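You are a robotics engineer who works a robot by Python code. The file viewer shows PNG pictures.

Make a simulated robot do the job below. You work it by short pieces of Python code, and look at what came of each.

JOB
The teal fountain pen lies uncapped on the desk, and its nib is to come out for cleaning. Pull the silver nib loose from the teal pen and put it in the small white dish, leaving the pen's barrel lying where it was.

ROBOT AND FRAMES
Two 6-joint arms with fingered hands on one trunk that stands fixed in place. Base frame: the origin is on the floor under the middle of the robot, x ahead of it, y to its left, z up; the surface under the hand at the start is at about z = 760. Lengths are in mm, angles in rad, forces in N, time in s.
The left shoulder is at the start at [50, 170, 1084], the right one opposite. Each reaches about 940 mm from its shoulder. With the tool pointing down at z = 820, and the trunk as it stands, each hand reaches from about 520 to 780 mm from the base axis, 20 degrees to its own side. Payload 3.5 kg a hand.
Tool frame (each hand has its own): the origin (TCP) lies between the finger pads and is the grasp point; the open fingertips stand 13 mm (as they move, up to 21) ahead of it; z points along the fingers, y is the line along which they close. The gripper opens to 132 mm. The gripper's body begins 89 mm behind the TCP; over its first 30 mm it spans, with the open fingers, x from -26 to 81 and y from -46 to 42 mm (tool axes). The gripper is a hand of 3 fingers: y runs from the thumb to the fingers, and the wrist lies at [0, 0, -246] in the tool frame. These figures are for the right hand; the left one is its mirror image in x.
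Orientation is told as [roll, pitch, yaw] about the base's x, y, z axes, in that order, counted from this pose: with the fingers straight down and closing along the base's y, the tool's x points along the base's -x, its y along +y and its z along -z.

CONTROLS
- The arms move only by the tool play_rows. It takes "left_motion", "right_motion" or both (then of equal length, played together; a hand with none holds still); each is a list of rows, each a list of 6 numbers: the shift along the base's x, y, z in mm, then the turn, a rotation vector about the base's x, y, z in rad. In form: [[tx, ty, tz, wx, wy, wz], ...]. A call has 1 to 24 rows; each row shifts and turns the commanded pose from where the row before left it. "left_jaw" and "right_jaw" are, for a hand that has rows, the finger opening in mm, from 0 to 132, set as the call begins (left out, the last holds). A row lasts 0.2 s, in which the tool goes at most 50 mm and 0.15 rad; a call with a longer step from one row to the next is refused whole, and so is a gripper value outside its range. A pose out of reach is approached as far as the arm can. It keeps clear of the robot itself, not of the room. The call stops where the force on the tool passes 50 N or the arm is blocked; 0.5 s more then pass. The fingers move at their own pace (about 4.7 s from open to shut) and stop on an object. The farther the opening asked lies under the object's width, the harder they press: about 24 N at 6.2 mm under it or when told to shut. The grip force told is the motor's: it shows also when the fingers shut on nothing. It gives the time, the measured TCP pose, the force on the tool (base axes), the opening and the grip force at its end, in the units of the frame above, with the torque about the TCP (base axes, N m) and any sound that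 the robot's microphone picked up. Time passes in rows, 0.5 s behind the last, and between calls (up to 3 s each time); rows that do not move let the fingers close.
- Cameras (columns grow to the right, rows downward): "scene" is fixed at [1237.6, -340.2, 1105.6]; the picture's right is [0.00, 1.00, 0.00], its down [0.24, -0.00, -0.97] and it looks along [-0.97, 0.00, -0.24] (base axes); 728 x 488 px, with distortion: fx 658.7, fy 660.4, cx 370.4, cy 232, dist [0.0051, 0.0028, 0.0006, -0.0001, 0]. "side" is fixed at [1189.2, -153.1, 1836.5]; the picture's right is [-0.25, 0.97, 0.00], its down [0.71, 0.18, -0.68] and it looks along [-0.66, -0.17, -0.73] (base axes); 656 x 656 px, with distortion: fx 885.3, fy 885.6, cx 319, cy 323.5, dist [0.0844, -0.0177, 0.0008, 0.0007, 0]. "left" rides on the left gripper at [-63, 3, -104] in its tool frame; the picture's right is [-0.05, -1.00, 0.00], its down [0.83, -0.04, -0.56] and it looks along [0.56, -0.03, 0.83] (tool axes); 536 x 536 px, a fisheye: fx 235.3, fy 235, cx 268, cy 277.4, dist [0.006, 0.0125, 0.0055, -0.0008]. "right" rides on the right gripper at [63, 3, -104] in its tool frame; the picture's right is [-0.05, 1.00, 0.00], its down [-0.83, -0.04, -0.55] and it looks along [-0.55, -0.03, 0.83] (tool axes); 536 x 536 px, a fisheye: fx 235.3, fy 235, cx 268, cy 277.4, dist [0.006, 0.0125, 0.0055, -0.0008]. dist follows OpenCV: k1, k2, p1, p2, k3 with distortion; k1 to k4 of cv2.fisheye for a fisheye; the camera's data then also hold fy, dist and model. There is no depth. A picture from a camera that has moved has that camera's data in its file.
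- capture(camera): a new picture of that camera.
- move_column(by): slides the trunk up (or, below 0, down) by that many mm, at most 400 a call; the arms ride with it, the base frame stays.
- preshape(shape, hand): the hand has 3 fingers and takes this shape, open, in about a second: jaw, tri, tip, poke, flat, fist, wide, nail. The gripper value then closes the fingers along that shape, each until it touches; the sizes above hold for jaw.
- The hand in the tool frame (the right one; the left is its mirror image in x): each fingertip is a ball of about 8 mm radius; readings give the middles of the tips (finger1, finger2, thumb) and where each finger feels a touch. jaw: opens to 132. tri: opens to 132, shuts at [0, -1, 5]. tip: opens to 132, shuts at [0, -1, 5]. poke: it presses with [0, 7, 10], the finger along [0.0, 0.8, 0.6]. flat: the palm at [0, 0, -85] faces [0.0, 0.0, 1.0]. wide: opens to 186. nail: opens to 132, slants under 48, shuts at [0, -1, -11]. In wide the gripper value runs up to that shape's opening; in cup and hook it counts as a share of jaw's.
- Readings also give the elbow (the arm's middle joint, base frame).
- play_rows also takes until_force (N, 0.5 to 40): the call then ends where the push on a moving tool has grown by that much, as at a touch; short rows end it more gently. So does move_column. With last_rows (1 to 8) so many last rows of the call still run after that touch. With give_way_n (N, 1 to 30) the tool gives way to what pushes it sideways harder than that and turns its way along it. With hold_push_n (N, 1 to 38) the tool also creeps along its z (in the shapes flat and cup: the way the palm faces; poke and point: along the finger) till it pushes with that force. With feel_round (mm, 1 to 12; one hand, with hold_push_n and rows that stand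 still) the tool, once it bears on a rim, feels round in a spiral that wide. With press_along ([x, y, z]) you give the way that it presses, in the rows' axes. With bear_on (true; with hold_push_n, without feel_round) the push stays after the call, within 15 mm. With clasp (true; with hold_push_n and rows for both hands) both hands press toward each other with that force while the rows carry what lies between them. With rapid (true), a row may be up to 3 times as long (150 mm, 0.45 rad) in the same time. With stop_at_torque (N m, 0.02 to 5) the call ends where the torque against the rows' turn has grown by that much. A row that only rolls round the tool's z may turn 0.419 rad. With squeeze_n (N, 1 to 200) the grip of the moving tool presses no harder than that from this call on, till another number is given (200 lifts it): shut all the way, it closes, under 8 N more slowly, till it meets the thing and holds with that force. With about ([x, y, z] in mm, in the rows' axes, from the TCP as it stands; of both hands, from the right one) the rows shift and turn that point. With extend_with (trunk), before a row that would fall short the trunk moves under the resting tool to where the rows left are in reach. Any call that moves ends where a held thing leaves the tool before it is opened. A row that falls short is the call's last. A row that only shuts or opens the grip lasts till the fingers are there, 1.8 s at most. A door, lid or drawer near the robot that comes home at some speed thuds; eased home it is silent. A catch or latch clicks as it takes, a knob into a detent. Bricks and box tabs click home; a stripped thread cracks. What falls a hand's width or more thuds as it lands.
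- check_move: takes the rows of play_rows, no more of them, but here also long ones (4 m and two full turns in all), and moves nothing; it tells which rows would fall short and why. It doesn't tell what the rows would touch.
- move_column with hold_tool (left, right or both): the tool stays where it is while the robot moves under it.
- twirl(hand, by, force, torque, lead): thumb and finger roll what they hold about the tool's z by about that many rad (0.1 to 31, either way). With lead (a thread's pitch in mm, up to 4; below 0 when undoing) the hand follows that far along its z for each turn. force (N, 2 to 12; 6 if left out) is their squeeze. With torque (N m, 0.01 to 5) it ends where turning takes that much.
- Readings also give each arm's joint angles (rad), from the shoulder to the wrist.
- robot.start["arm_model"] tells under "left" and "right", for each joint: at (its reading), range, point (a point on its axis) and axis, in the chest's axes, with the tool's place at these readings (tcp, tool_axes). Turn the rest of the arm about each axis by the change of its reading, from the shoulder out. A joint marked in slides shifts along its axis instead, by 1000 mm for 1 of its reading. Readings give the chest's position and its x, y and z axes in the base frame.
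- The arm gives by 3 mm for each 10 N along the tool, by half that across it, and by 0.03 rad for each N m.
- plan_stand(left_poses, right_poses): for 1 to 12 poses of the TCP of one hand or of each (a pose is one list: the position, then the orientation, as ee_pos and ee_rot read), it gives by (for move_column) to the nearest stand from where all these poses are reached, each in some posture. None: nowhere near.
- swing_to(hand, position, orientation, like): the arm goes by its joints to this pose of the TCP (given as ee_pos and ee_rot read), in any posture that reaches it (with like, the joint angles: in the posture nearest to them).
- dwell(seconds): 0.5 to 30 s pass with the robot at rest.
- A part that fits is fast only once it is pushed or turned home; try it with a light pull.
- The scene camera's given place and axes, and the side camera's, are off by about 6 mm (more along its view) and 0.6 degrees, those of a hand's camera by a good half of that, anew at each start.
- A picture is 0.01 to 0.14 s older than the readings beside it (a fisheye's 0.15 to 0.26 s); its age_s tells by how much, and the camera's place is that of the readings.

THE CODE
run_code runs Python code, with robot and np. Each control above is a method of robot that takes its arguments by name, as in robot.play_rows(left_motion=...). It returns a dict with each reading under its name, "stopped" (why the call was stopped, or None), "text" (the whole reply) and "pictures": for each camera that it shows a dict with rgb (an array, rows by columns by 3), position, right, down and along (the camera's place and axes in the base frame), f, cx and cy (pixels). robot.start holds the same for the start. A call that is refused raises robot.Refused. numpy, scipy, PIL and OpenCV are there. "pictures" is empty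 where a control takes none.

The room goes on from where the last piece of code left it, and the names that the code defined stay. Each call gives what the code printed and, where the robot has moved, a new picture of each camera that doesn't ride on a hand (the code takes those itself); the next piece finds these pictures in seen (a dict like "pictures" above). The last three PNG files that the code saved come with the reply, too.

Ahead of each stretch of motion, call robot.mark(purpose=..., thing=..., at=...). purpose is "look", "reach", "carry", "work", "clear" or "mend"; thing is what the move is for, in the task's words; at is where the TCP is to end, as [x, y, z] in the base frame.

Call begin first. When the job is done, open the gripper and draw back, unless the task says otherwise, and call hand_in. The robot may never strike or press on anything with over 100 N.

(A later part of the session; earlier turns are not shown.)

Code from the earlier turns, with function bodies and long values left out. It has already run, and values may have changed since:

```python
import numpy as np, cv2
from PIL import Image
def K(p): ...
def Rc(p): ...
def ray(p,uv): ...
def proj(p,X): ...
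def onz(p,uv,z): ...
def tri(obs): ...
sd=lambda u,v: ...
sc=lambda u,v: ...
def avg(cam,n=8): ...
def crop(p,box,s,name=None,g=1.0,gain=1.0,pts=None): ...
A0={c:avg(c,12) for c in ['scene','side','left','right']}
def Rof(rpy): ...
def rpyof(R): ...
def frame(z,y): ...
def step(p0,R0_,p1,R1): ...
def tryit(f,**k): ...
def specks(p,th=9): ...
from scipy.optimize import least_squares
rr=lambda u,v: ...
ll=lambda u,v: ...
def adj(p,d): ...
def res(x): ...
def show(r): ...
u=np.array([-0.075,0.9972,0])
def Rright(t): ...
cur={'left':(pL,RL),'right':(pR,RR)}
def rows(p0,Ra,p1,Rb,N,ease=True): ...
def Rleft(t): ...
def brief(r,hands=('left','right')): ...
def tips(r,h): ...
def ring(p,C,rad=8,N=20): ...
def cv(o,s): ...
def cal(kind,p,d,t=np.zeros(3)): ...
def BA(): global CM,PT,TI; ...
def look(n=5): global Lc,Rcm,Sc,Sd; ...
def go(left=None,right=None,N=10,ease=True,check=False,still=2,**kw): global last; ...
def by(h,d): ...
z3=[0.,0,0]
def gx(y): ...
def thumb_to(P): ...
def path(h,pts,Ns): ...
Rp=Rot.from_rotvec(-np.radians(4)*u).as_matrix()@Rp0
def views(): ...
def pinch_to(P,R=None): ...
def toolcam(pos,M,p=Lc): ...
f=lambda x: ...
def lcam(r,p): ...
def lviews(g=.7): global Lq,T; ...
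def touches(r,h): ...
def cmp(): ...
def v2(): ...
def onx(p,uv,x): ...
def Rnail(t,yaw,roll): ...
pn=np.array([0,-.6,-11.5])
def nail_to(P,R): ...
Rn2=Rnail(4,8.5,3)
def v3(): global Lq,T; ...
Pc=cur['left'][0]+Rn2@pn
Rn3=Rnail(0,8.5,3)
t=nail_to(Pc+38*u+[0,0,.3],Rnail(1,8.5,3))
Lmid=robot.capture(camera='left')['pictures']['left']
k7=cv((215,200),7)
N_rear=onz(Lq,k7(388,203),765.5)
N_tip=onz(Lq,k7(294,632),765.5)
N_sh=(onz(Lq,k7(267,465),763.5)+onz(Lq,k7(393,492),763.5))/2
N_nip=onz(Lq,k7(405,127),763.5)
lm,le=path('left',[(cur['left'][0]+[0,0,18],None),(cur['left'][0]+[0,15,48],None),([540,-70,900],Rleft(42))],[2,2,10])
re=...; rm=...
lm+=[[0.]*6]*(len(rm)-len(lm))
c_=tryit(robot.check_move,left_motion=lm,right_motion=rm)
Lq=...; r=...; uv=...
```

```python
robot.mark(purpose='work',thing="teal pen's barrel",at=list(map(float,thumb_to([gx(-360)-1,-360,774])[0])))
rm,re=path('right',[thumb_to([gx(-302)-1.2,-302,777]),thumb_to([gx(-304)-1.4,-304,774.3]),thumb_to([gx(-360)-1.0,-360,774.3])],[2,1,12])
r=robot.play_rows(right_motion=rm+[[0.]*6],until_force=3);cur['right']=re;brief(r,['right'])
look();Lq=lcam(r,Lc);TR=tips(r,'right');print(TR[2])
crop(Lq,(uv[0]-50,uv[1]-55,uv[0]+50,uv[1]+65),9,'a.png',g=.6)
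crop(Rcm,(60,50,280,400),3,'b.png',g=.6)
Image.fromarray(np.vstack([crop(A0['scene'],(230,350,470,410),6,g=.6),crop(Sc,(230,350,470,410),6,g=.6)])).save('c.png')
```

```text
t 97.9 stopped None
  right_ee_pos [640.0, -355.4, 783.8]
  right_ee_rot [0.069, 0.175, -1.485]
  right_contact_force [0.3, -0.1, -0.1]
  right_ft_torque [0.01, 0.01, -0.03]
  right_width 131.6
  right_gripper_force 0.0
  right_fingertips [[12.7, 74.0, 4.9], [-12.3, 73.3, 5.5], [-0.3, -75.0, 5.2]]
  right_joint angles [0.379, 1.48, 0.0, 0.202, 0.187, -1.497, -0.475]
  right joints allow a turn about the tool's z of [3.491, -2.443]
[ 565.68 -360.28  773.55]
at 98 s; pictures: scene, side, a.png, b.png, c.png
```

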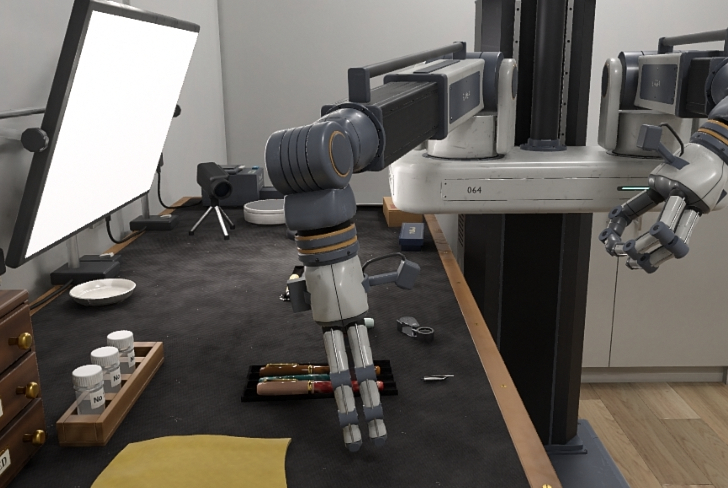

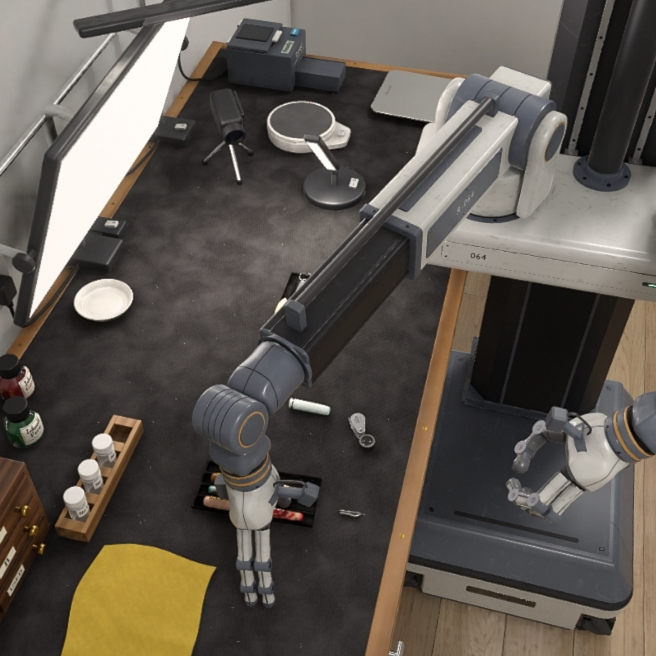

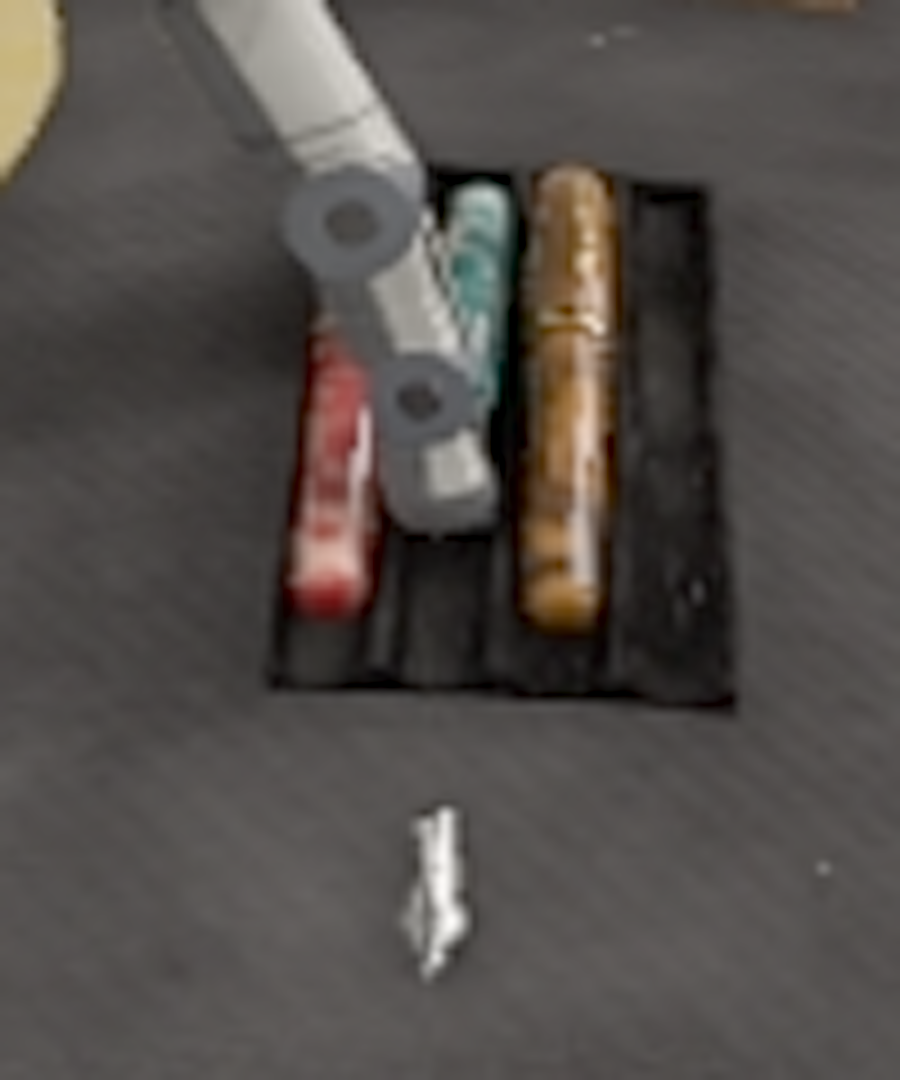

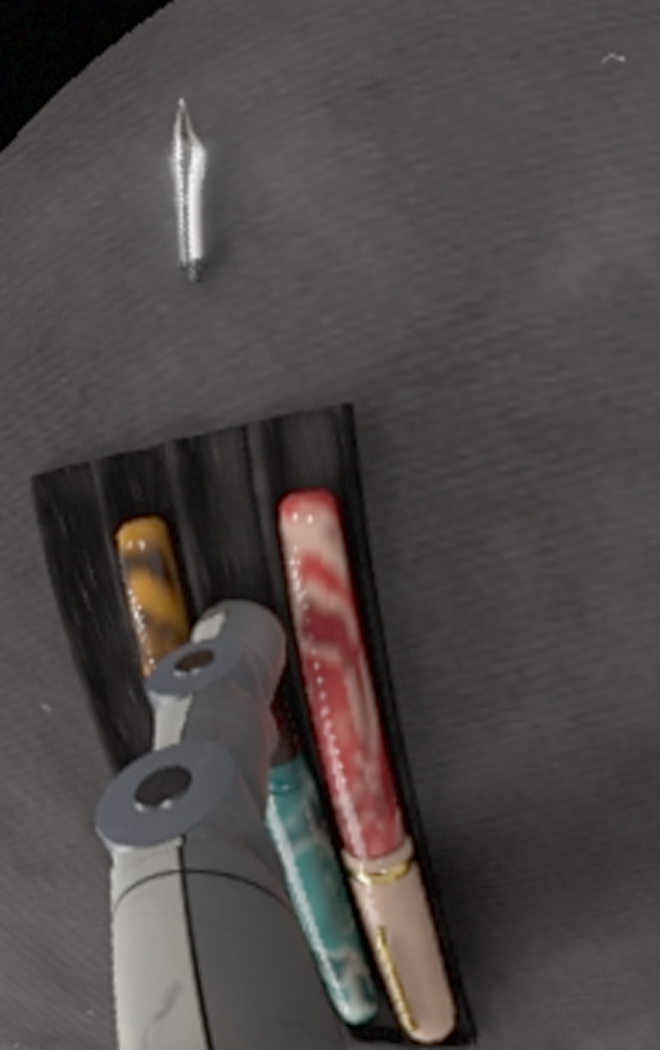

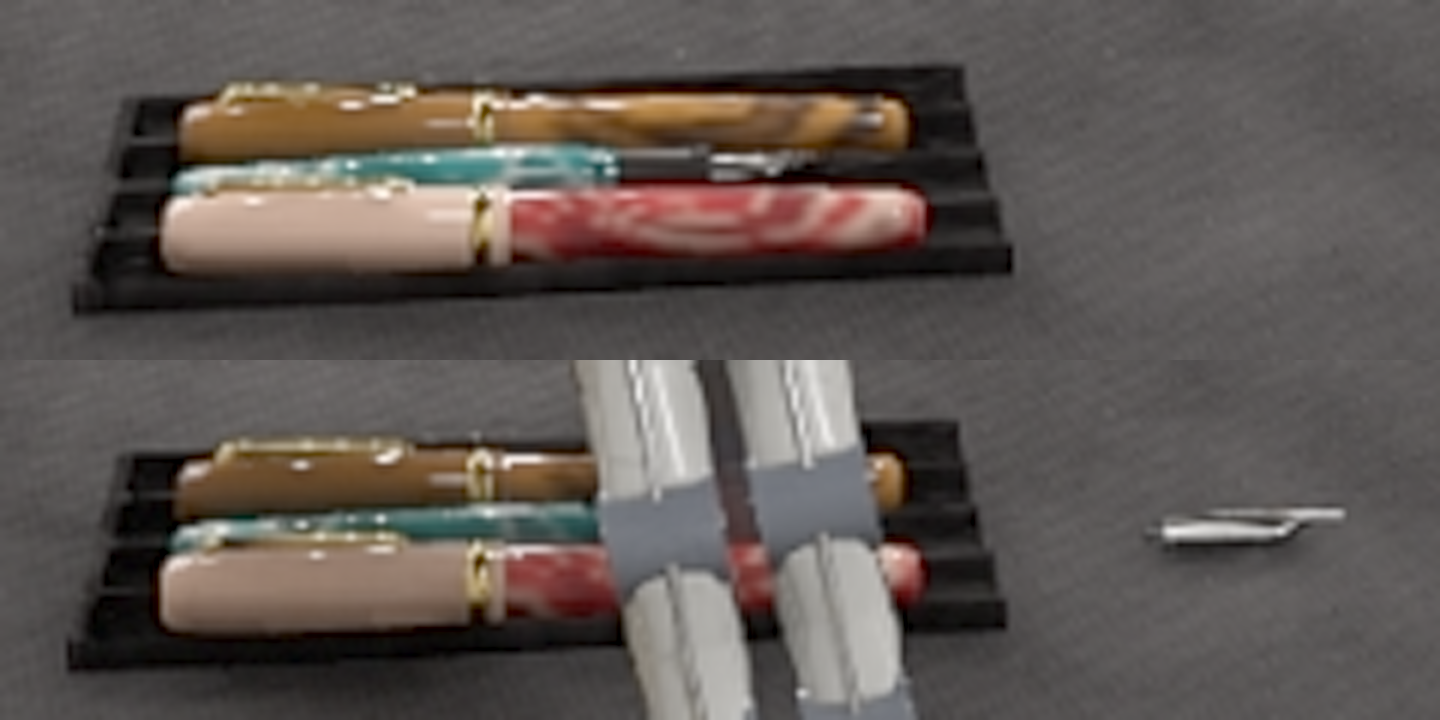

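```python
Rk=Rnail(0,0,2.5);GN=np.array([556.3,-265.7,769])
robot.mark(purpose='reach',thing='silver nib',at=list(map(float,nail_to(GN,Rk)[0])))
rm,re=path('right',[(cur['right'][0]+3*u+[0,0,8],None),(cur['right'][0]+12*u+[0,0,28],None)],[2,2])
r=robot.play_rows(right_motion=rm);cur['right']=re
r=robot.preshape(shape='nail',hand='right');print(r['right_fingertips'])
rm,re=path('right',[nail_to(GN+[10,-10,36],Rk),nail_to(GN+[0,0,14],Rk)],[13,8])
print(tryit(robot.check_move,right_motion=rm))
r=robot.play_rows(right_motion=rm+[[0.]*6]*2,right_jaw=19);cur['right']=re;brief(r,['right'])
look();TR=tips(r,'right');print(TR);Lq=lcam(r,Lc)
NP=np.array([N_nip,N_rear,N_sh,N_tip])
crop(Rcm,(190,190,370,350),7,'a.png',g=.7,pts=np.vstack([ring(Rcm,c_) for c_ in TR]+[NP]))
crop(Sc,(390,320,490,410),10,'b.png',g=.6,pts=np.vstack([ring(Sc,c_) for c_ in TR]+[NP]))
uv=proj(Lq,GN)[0].astype(int);crop(Lq,(uv[0]-60,uv[1]-60,uv[0]+60,uv[1]+40),9,'c.png',g=.6)
```

```text
[[12.7, 74.0, 4.9], [-12.3, 73.3, 5.5], [-0.3, -75.0, 5.2]]
every row is in reach
right fingertips at the last pose, as now bent (base frame): [[631.0, -249.0, 768.0], [633.0, -273.0, 768.0], [483.0, -272.0, 762.0]]
t 104.7 stopped None
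  right_ee_pos [557.5, -265.6, 770.8]
  right_ee_rot [0.043, 0.001, -1.493]
  right_contact_force [-0.4, 0.4, -0.4]
  right_mean force [0.25, 0.23, 0.21]
  right_ft_torque [0.0, 0.03, -0.03]
  right_width 18.7
  right_gripper_force 0.0
  right_fingertips [[12.1, 17.2, -10.5], [-12.5, 16.3, -10.2], [0.5, -19.4, -12.5]]
  right_joint angles [0.192, 1.44, 0.0, 0.091, 0.012, -1.398, -0.271]
  right joints allow a turn about the tool's z of [3.142, -2.618]
[[ 573.24 -252.25  782.04]
 [ 574.27 -276.84  781.68]
 [ 537.6  -266.66  782.45]]
at 105 s; pictures: scene, side, a.png, b.png, c.png
```

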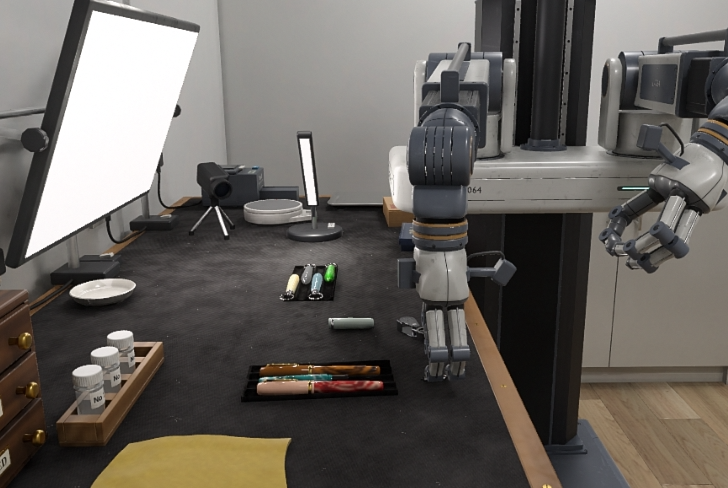

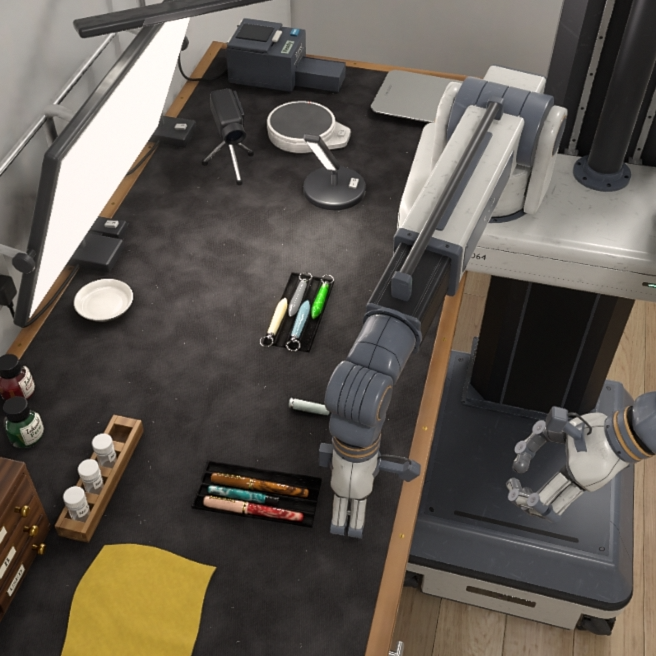

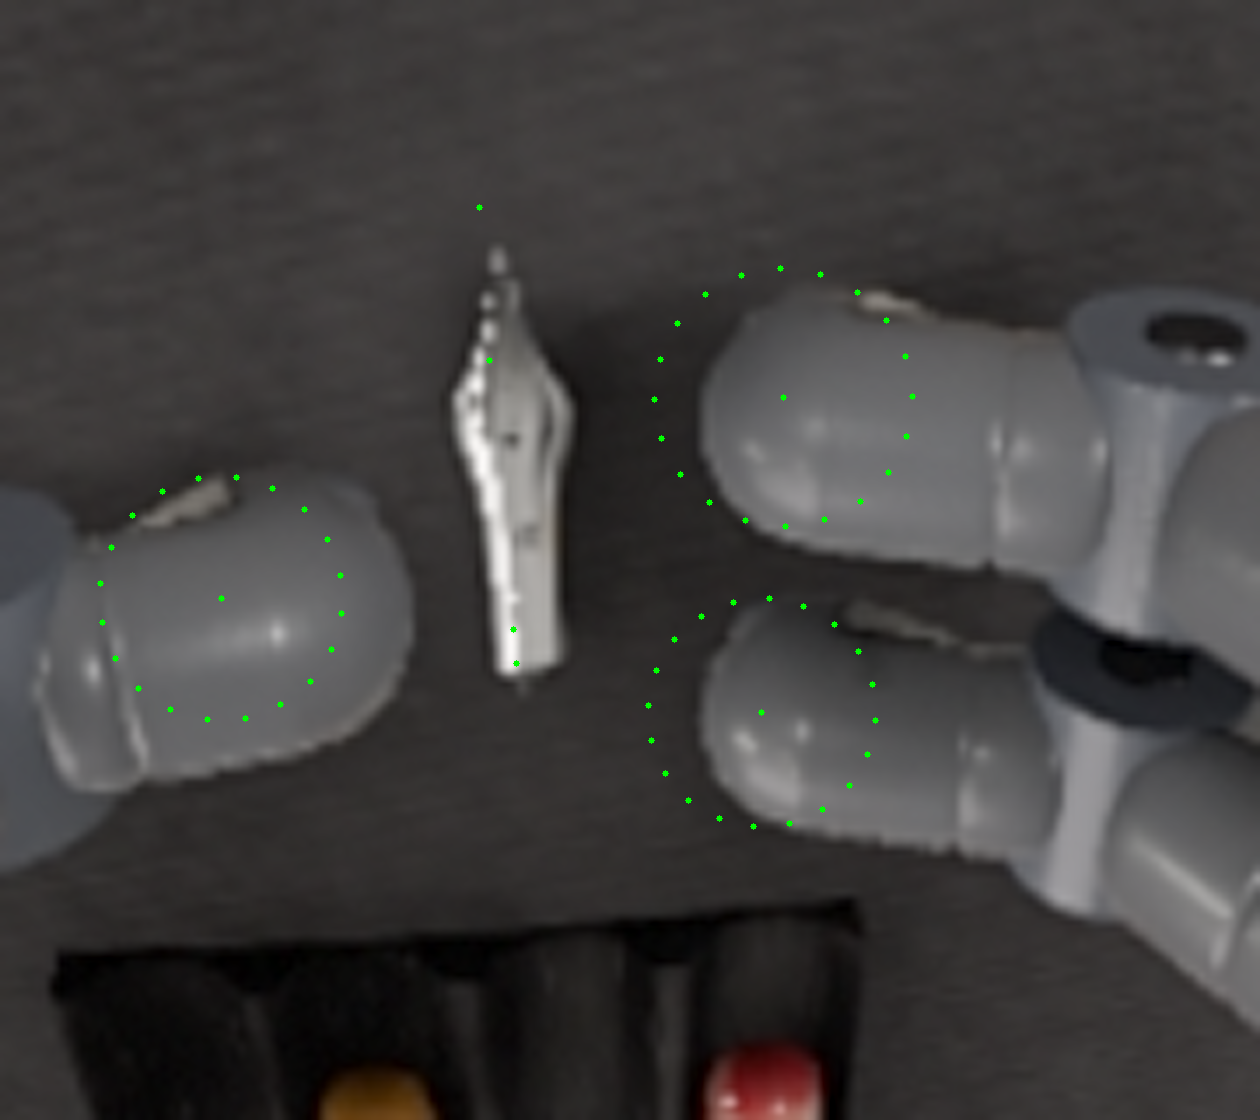

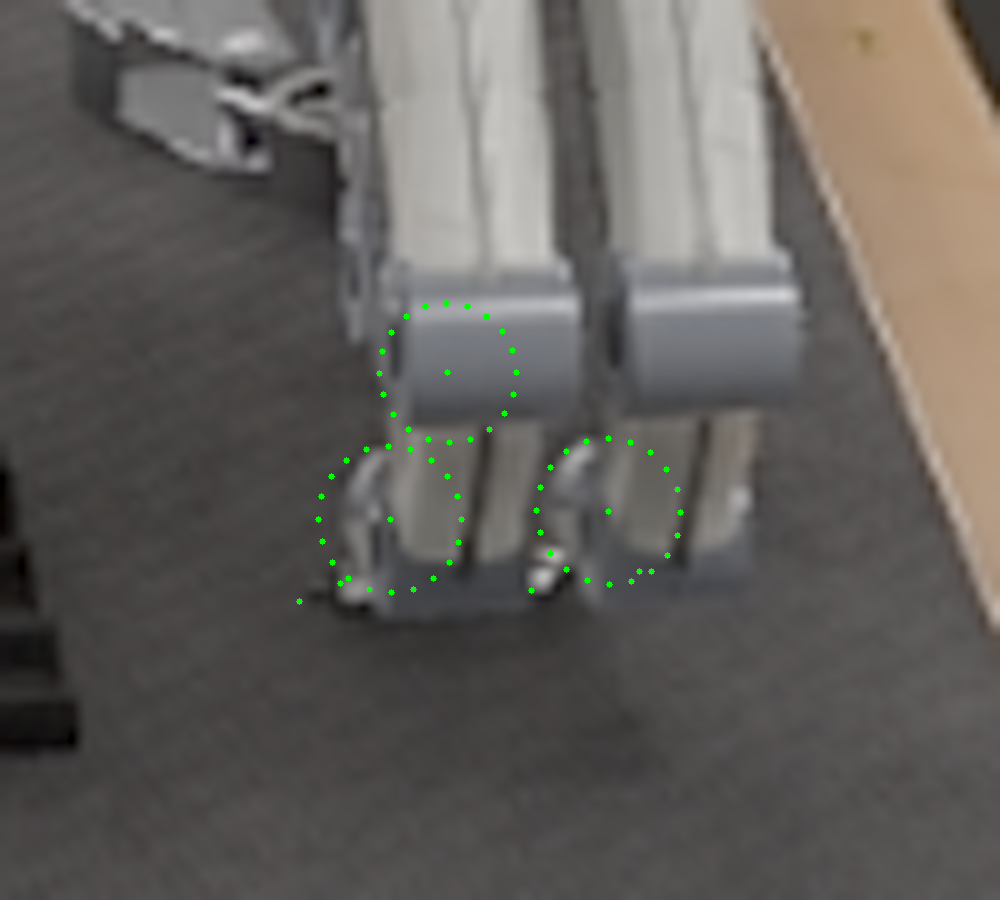

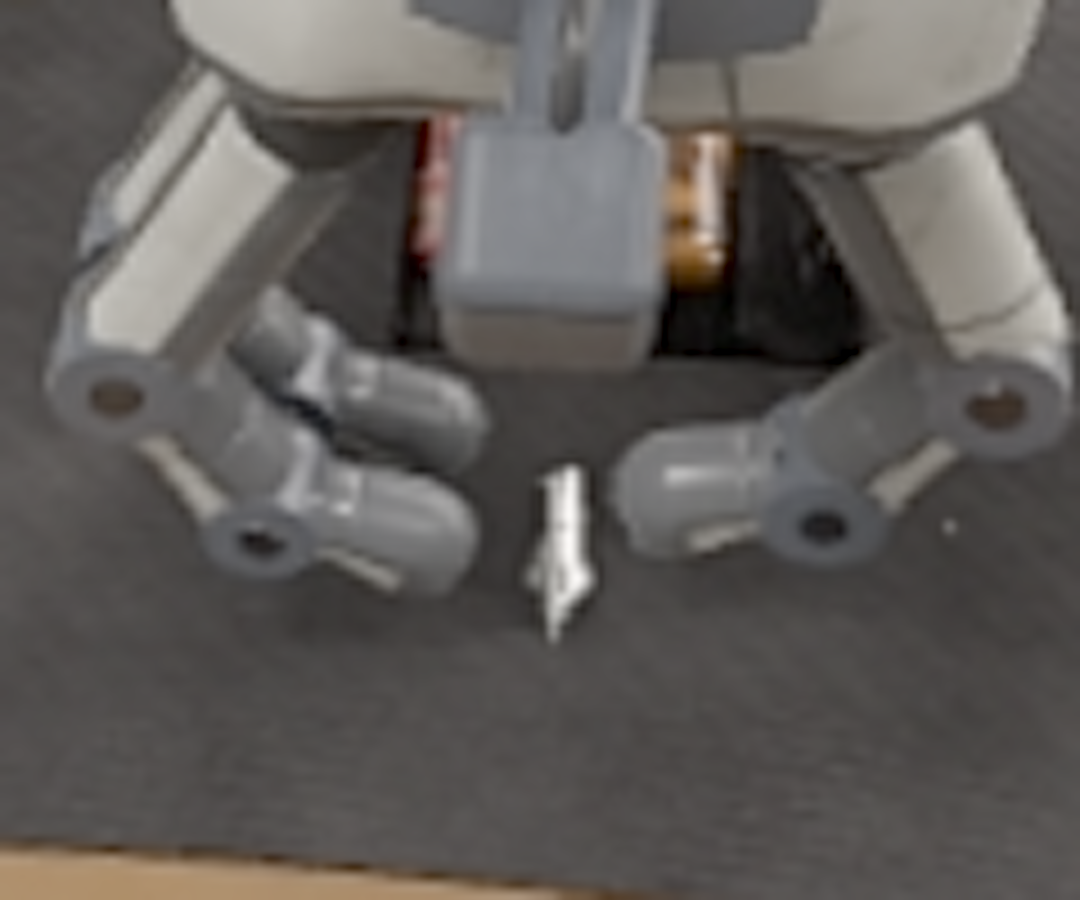

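```python
g7=cv((190,190),7)
Rr=Rof(r['right_ee_rot']);p=np.array(r['right_ee_pos']);MtR=Rr.T@Rc(Rcm)
p0=np.array([63,3,-104.])+MtR@CM['right'][:3]
ft=np.array([[12,17.4,-10.7],[-12,17.2,-10.7],[0,-18.8,-12.3]]);ob=np.array([g7(830,420),g7(815,722),g7(280,612)])
s=least_squares(lambda x:np.r_[(proj(toolcam(x,MtR,Rcm),ft)-ob).ravel(),(x-p0)/1.5],p0);RT=s.x;print(p0,RT,s.fun)
def rcam(r,pp): Rr=Rof(r['right_ee_rot']);return toolcam(np.array(r['right_ee_pos'])+Rr@RT,Rr@MtR,pp)
Rq=rcam(r,Rcm)
nr,ntp,ns=onz(Rq,g7(531,668),764.5),onz(Rq,g7(498,246),765),onz(Rq,g7(512,405),763);print(nr,ntp,ns)
aa=(ntp-nr)/np.linalg.norm(ntp-nr);d=nr+14.5*aa-(p+Rr@pn);d[2]=0;print(d)
r=robot.play_rows(right_motion=[list(d/3+[0,0,-3])+z3]*3+[[0,0,-1,0,0,0]]*10,right_jaw=15,until_force=2);brief(r,['right'])
def v4():
    global TR,Rq,Lq
    look();TR=tips(r,'right');print(TR);Lq=lcam(r,Lc);Rq=rcam(r,Rcm)
    crop(Rq,(190,190,370,350),7,'a.png',g=.7,pts=np.vstack([ring(Rq,c_) for c_ in TR]))
    uv=proj(Sc,TR.mean(0))[0].astype(int);crop(Sc,(uv[0]-50,uv[1]-45,uv[0]+50,uv[1]+45),10,'b.png',g=.6)
    uv=proj(Lq,TR.mean(0))[0].astype(int);crop(Lq,(uv[0]-55,uv[1]-40,uv[0]+65,uv[1]+40),9,'c.png',g=.6)
    print([None if t is None else t-c_ for t,c_ in zip(touches(r,'right'),TR)])
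v4()
```

```text
[  58.13    4.24 -102.96] [  59.2     2.12 -102.37] [-0.09 -0.45 -0.26 -0.21 -0.12  0.44  0.71 -1.41  0.39]
[ 555.93 -284.14  764.5 ] [ 552.9  -247.76  765.  ] [ 554.13 -261.19  763.  ]
[-1.68 -3.99  0.  ]
t 107.3 stopped stopped in row 10 (right hand): the force on the tool changed by as much as was asked; the commanded pose now lies on the row's line, as far along as the tool got
  right_ee_pos [555.5, -269.7, 758.7]
  right_ee_rot [0.043, 0.001, -1.493]
  right_contact_force [0.3, 0.2, 0.9]
  right_ft_torque [0.03, 0.03, 0.01]
  right_width 15.0
  right_gripper_force 0.0
  right_fingertips [[11.4, 14.6, -11.3], [-11.3, 15.3, -10.8], [0.5, -16.0, -11.7]]
  right_touch [None, None, [0.2, -16.7, -4.6]]
  right_joint angles [0.201, 1.415, 0.0, 0.091, 0.012, -1.372, -0.279]
  right joints allow a turn about the tool's z of [3.142, -2.618]
  stopped in row 10 (right hand) the force on the tool changed by as much as was asked; the commanded pose now lies on the row's line, as far along as the tool got
[[ 568.67 -257.25  770.63]
 [ 571.16 -279.83  770.14]
 [ 539.02 -270.49  769.7 ]]
[None, None, array([-0.37, -0.32, -7.12])]
at 107 s; pictures: scene, side, a.png, b.png, c.png
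```

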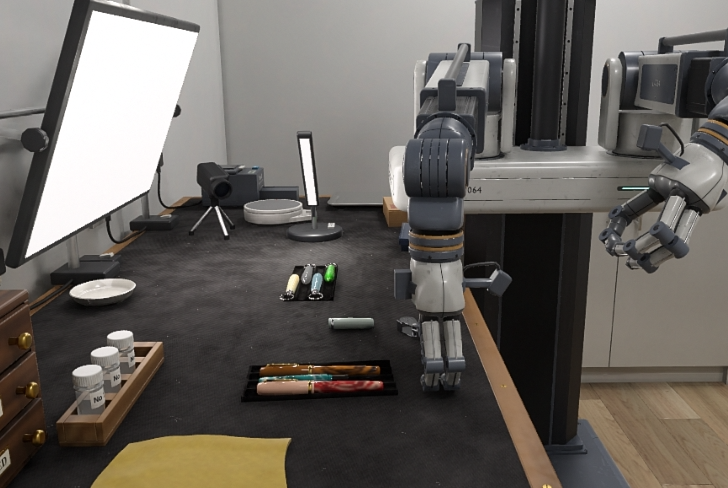

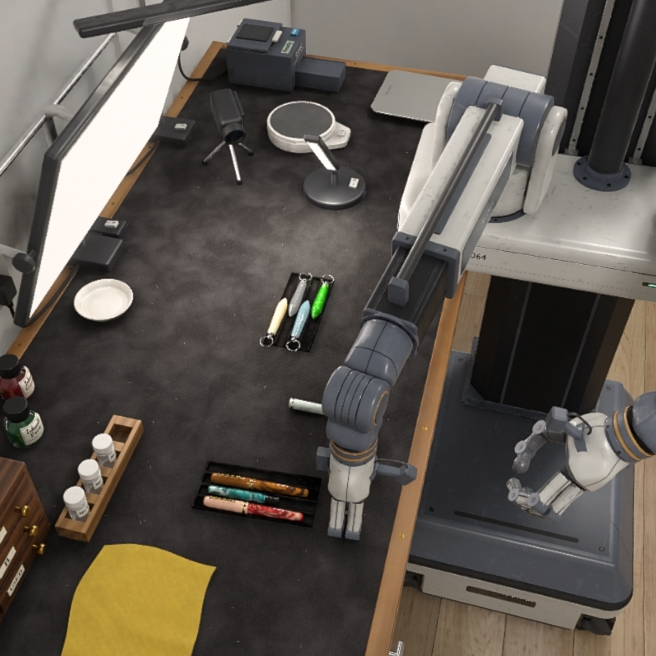

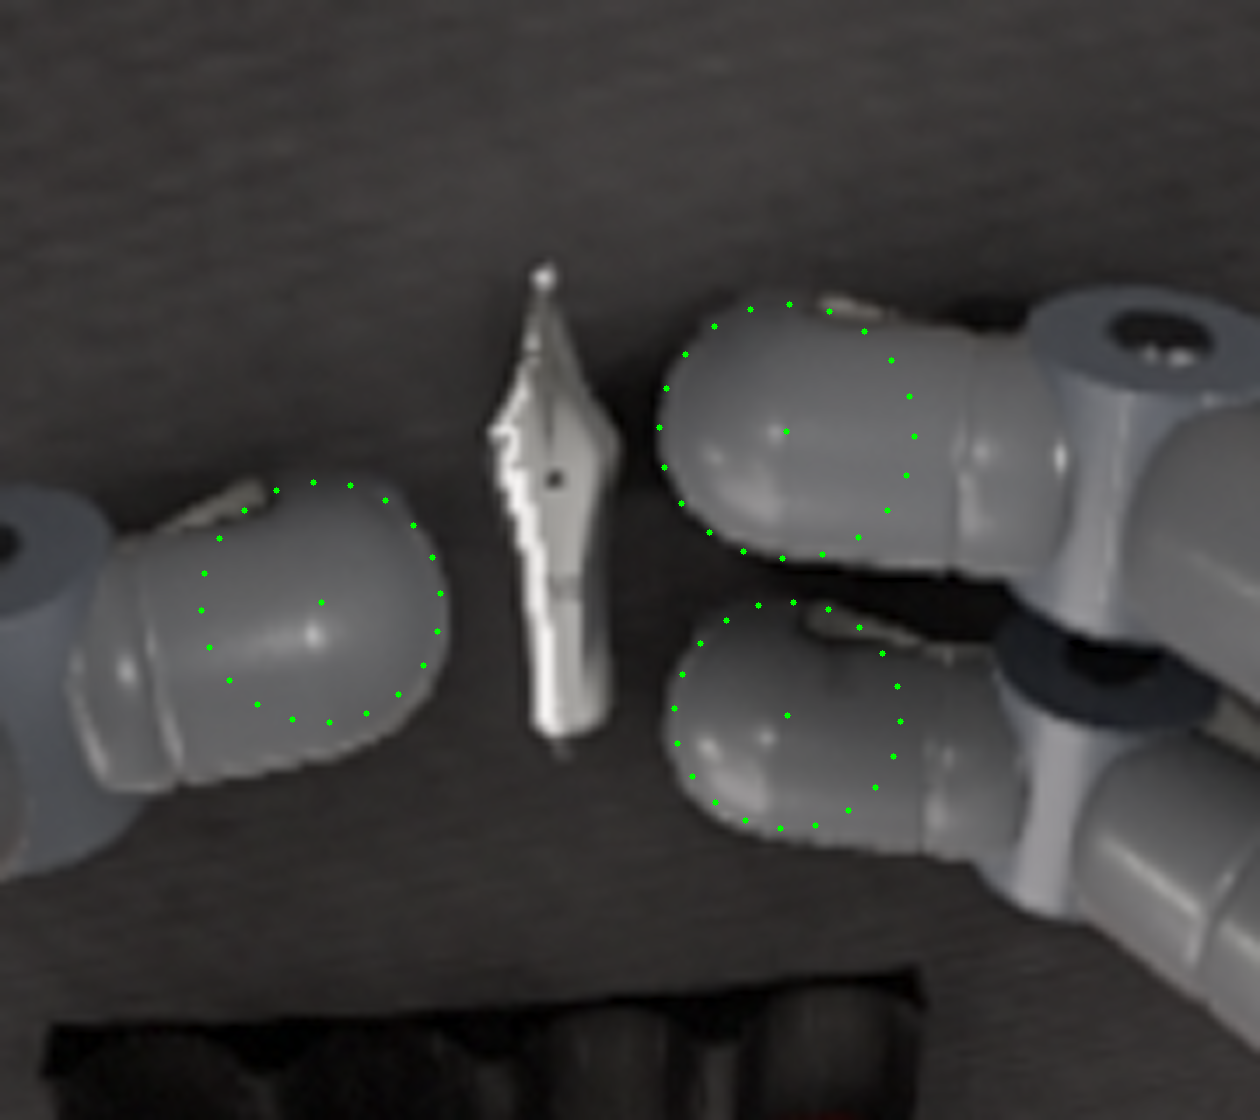

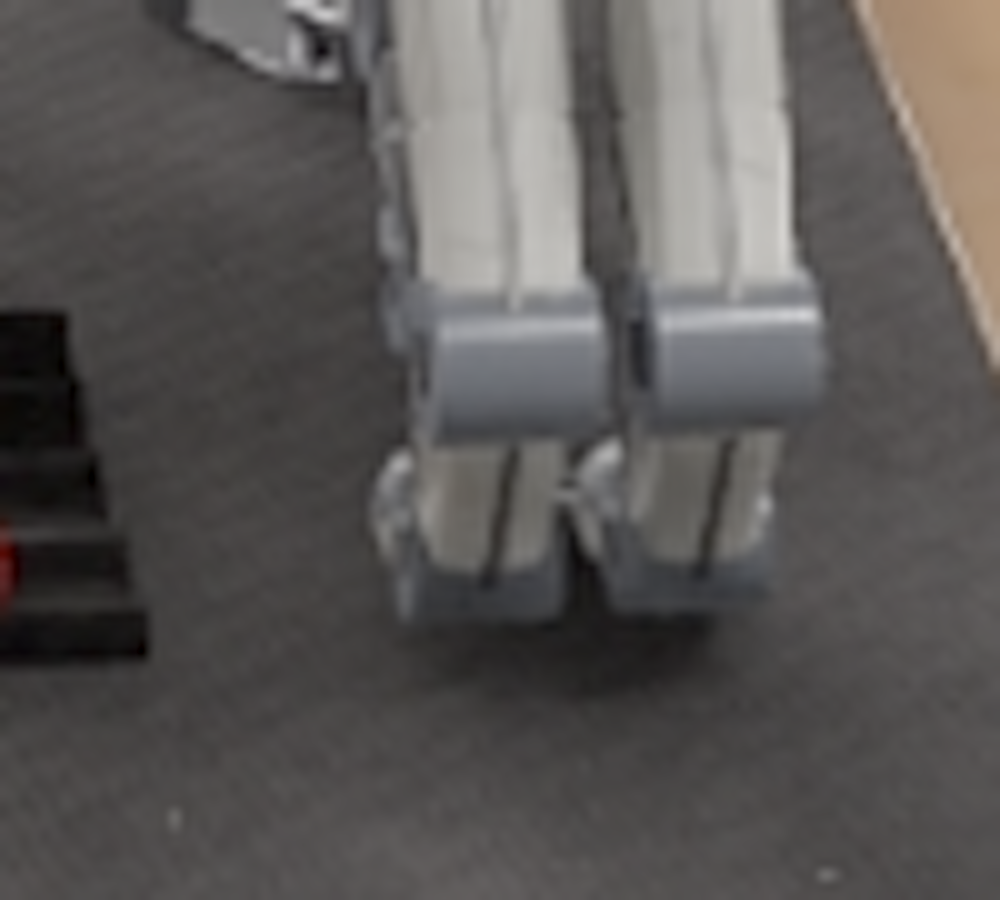

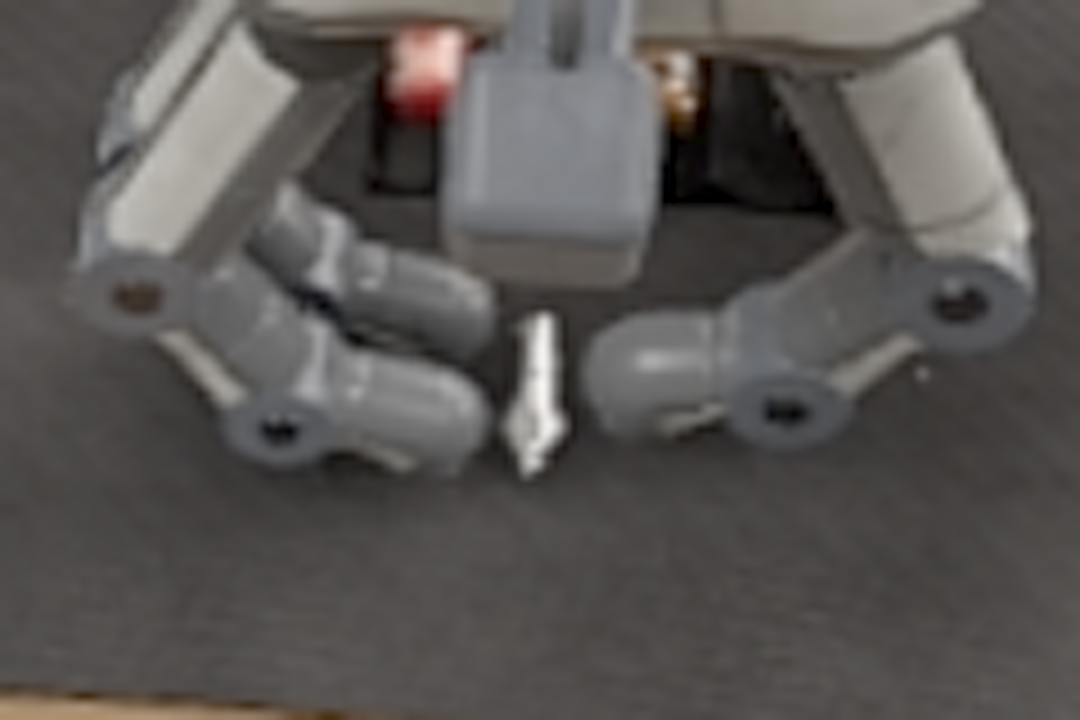

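```python
r=robot.play_rows(right_motion=[[0.]*6]*2,hold_push_n=3);print(r.get('right_touch'),r['right_contact_force'])
r=robot.play_rows(right_motion=[[0.]*6]*3,right_jaw=0,squeeze_n=5,hold_push_n=3);brief(r,['right'])
r=robot.play_rows(right_motion=[[0,0,8,0,0,0]]*2);brief(r,['right'])
v4()
```

```text
[None, None, [-0.2, -15.7, -2.3]] [0.2, 0.7, 2.2]
t 109.2 stopped None
  right_ee_pos [555.2, -269.8, 758.8]
  right_ee_rot [0.043, 0.001, -1.493]
  right_contact_force [0.5, 0.1, 4.3]
  right_mean force [0.31, 0.37, 3.21]
  right_ft_torque [-0.04, 0.01, 0.0]
  right_width 3.2
  right_gripper_force 4.8
  right_fingertips [[12.6, 8.1, -10.8], [-11.9, 7.8, -10.8], [0.3, -9.9, -13.3]]
  right_touch [[9.9, 2.3, -7.4], [-11.9, 3.2, -6.0], [-0.3, -3.3, -6.9]]
  right_joint angles [0.201, 1.415, 0.0, 0.091, 0.014, -1.372, -0.281]
  right joints allow a turn about the tool's z of [3.142, -2.618]
t 110.2 stopped None
  right_ee_pos [557.8, -269.6, 772.6]
  right_ee_rot [0.043, 0.001, -1.493]
  right_contact_force [-0.7, 0.2, 0.5]
  right_ft_torque [-0.04, -0.03, -0.01]
  right_width 2.6
  right_gripper_force 5.3
  right_fingertips [[12.6, 8.1, -10.8], [-11.9, 7.8, -10.8], [-0.7, -8.6, -12.9]]
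  right_touch [[7.9, 3.3, -5.1], [-7.0, 2.6, -4.2], [0.5, -4.6, -5.8]]
  right_joint angles [0.199, 1.445, 0.0, 0.089, 0.014, -1.403, -0.278]
  right joints allow a turn about the tool's z of [3.142, -2.618]
[[ 564.43 -256.46  783.75]
 [ 566.03 -280.91  783.71]
 [ 548.74 -271.02  785.12]]
[array([-4.17, -5.03, -5.91]), array([-5.28,  4.51, -6.81]), array([ 4.19,  1.54, -6.92])]
at 110 s; pictures: scene, side, a.png, b.png, c.png
```

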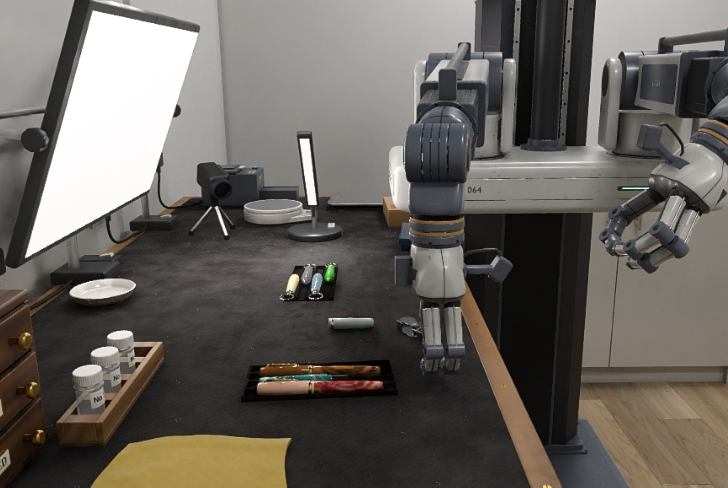

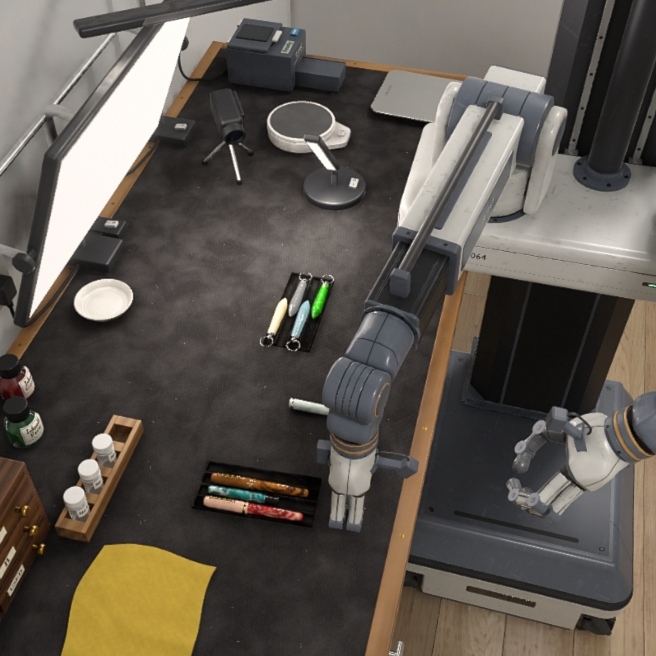

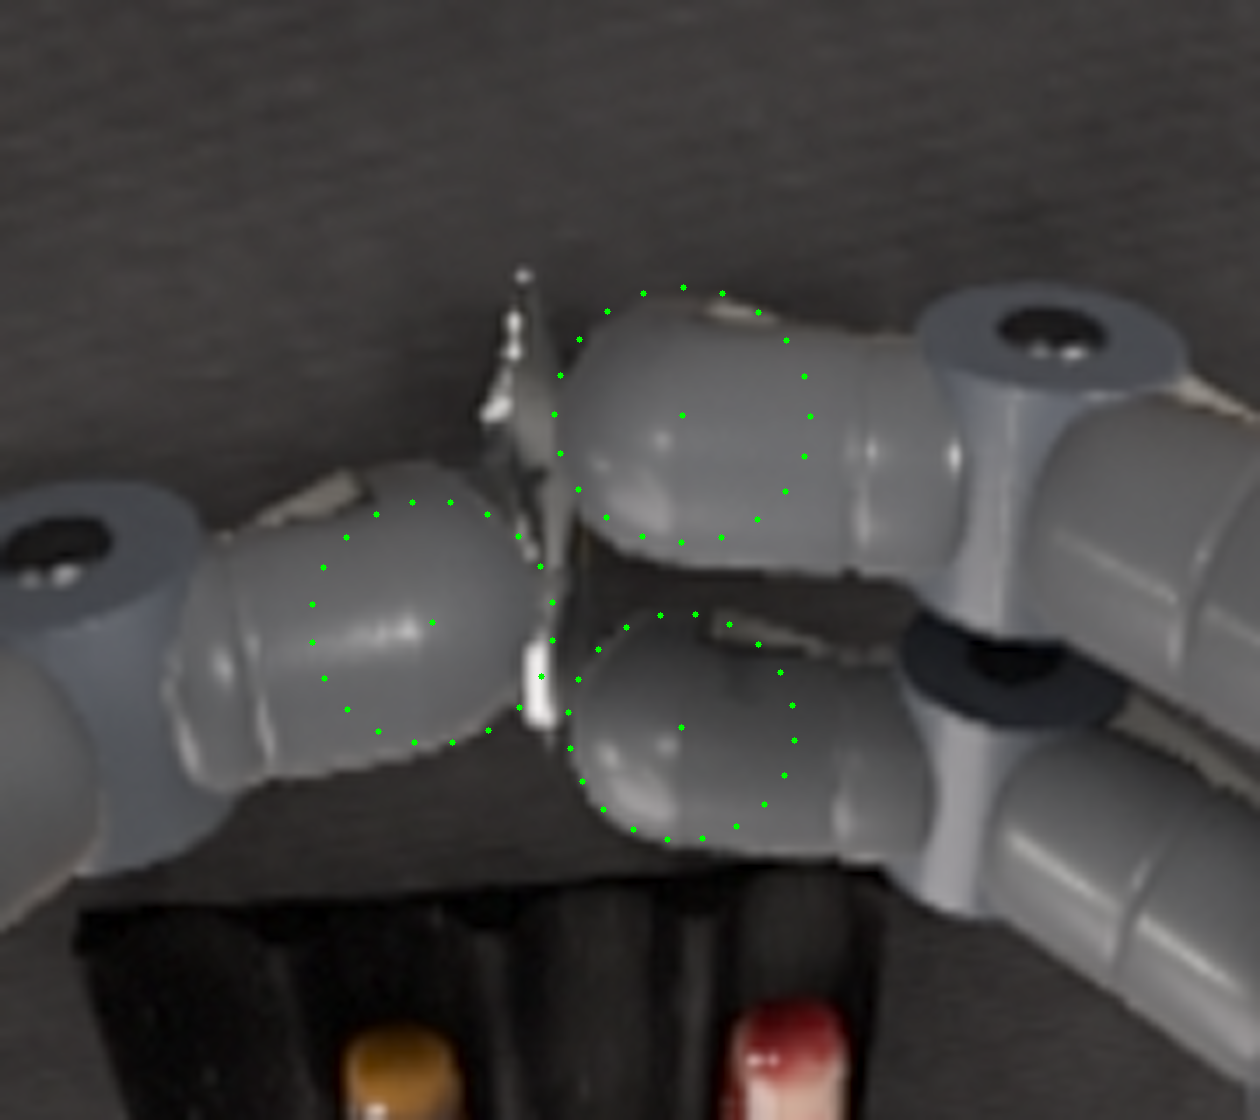

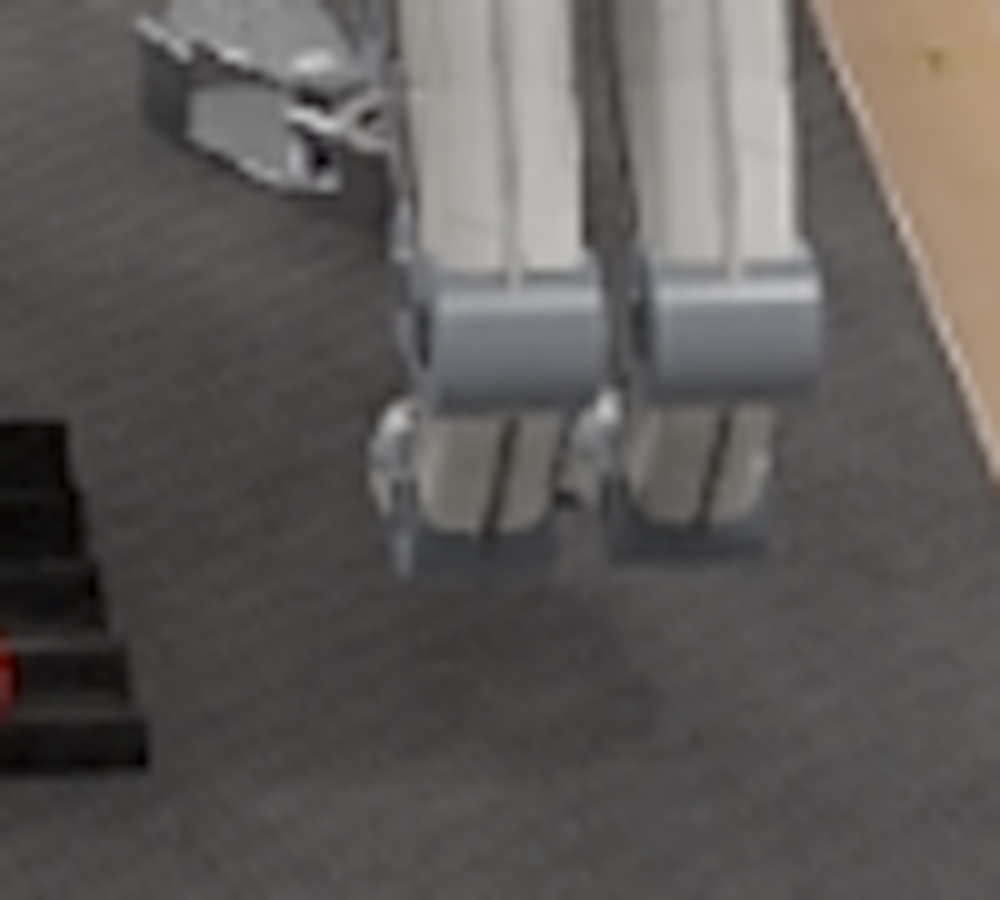

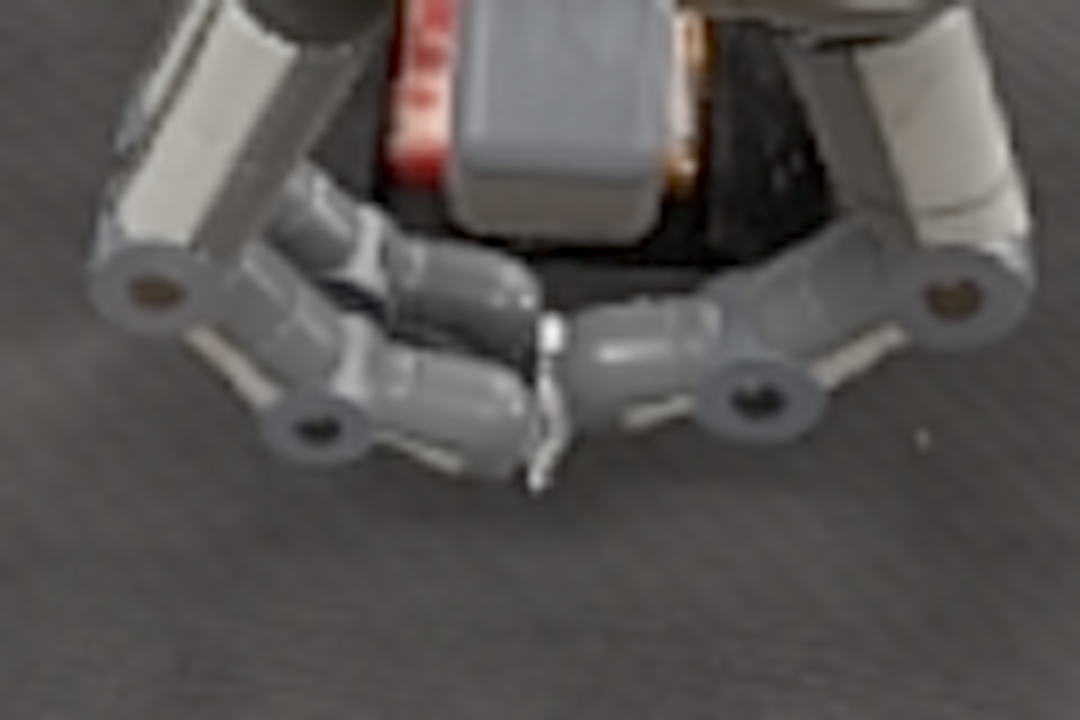

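```python
pnl=[tri([(Sd,(54,153)),(Sc,(88,8))])[0],tri([(Sd,(30,320)),(Sc,(24,260))])[0]]
pnl+=[onz(Sc,(150,190),pnl[1][2]),onz(Sc,(195,33),pnl[0][2])];print(np.array(pnl))
Np=np.cross(pnl[0]-pnl[1],pnl[2]-pnl[1]);Np/=np.linalg.norm(Np);Np*=np.sign(Np[1]);print(Np)
d8=cv((55,265),8)
rimS=[d8(*q) for q in[(113,228),(170,172),(300,121),(470,103),(600,118),(650,162),(600,212),(480,253),(320,274),(180,266)]]
rimD=[(74.5,301),(133,296),(106,279),(100,319.5)]
def f(x): return [np.linalg.norm(onz(p_,q,x[2])[:2]-x[:2])-x[3] for p_,L_ in((Sc,rimS),(Sd,rimD)) for q in L_]
s=least_squares(f,[268,-758,777,45]);DISH=s.x;print(DISH,s.fun)
th_=np.linspace(0,2*np.pi,24,endpoint=False);circ=lambda rad,z:np.c_[DISH[0]+rad*np.cos(th_),DISH[1]+rad*np.sin(th_),0*th_+z]
crop(Sd,(55,215,155,335),8,'a.png',g=1.3,pts=np.vstack([circ(DISH[3],DISH[2]),circ(32,763)]))
crop(Sc,(40,245,160,320),9,'b.png',g=1.0,pts=np.vstack([circ(DISH[3],DISH[2]),circ(32,763)]))
for tl in(20,25,30):
    Rd=Rnail(tl,-4.3,0);P_=nail_to([DISH[0],DISH[1]+4,785],Rd)[0]
    print(tl,[round(float((P_+Rd@q-pnl[1])@Np)) for q in([0,0,-246],[-50,0,-120],[0,0,-180])])
```

```text
[[ 403.53 -684.43 1181.16]
 [ 414.46 -795.07  865.72]
 [ -98.07 -793.22  865.72]
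 [-188.98 -702.46 1181.16]]
[ 0.    0.94 -0.33]
[ 269.7  -756.94  778.18   49.47] [-0.18 -2.63  3.11  2.64  0.1  -1.22  0.2   1.82  1.99  1.26 -1.32 -1.93
 -1.68 -2.17]
20 [69, 17, 68]
25 [89, 27, 83]
30 [109, 37, 97]
at 110 s; pictures: a.png, b.png
```

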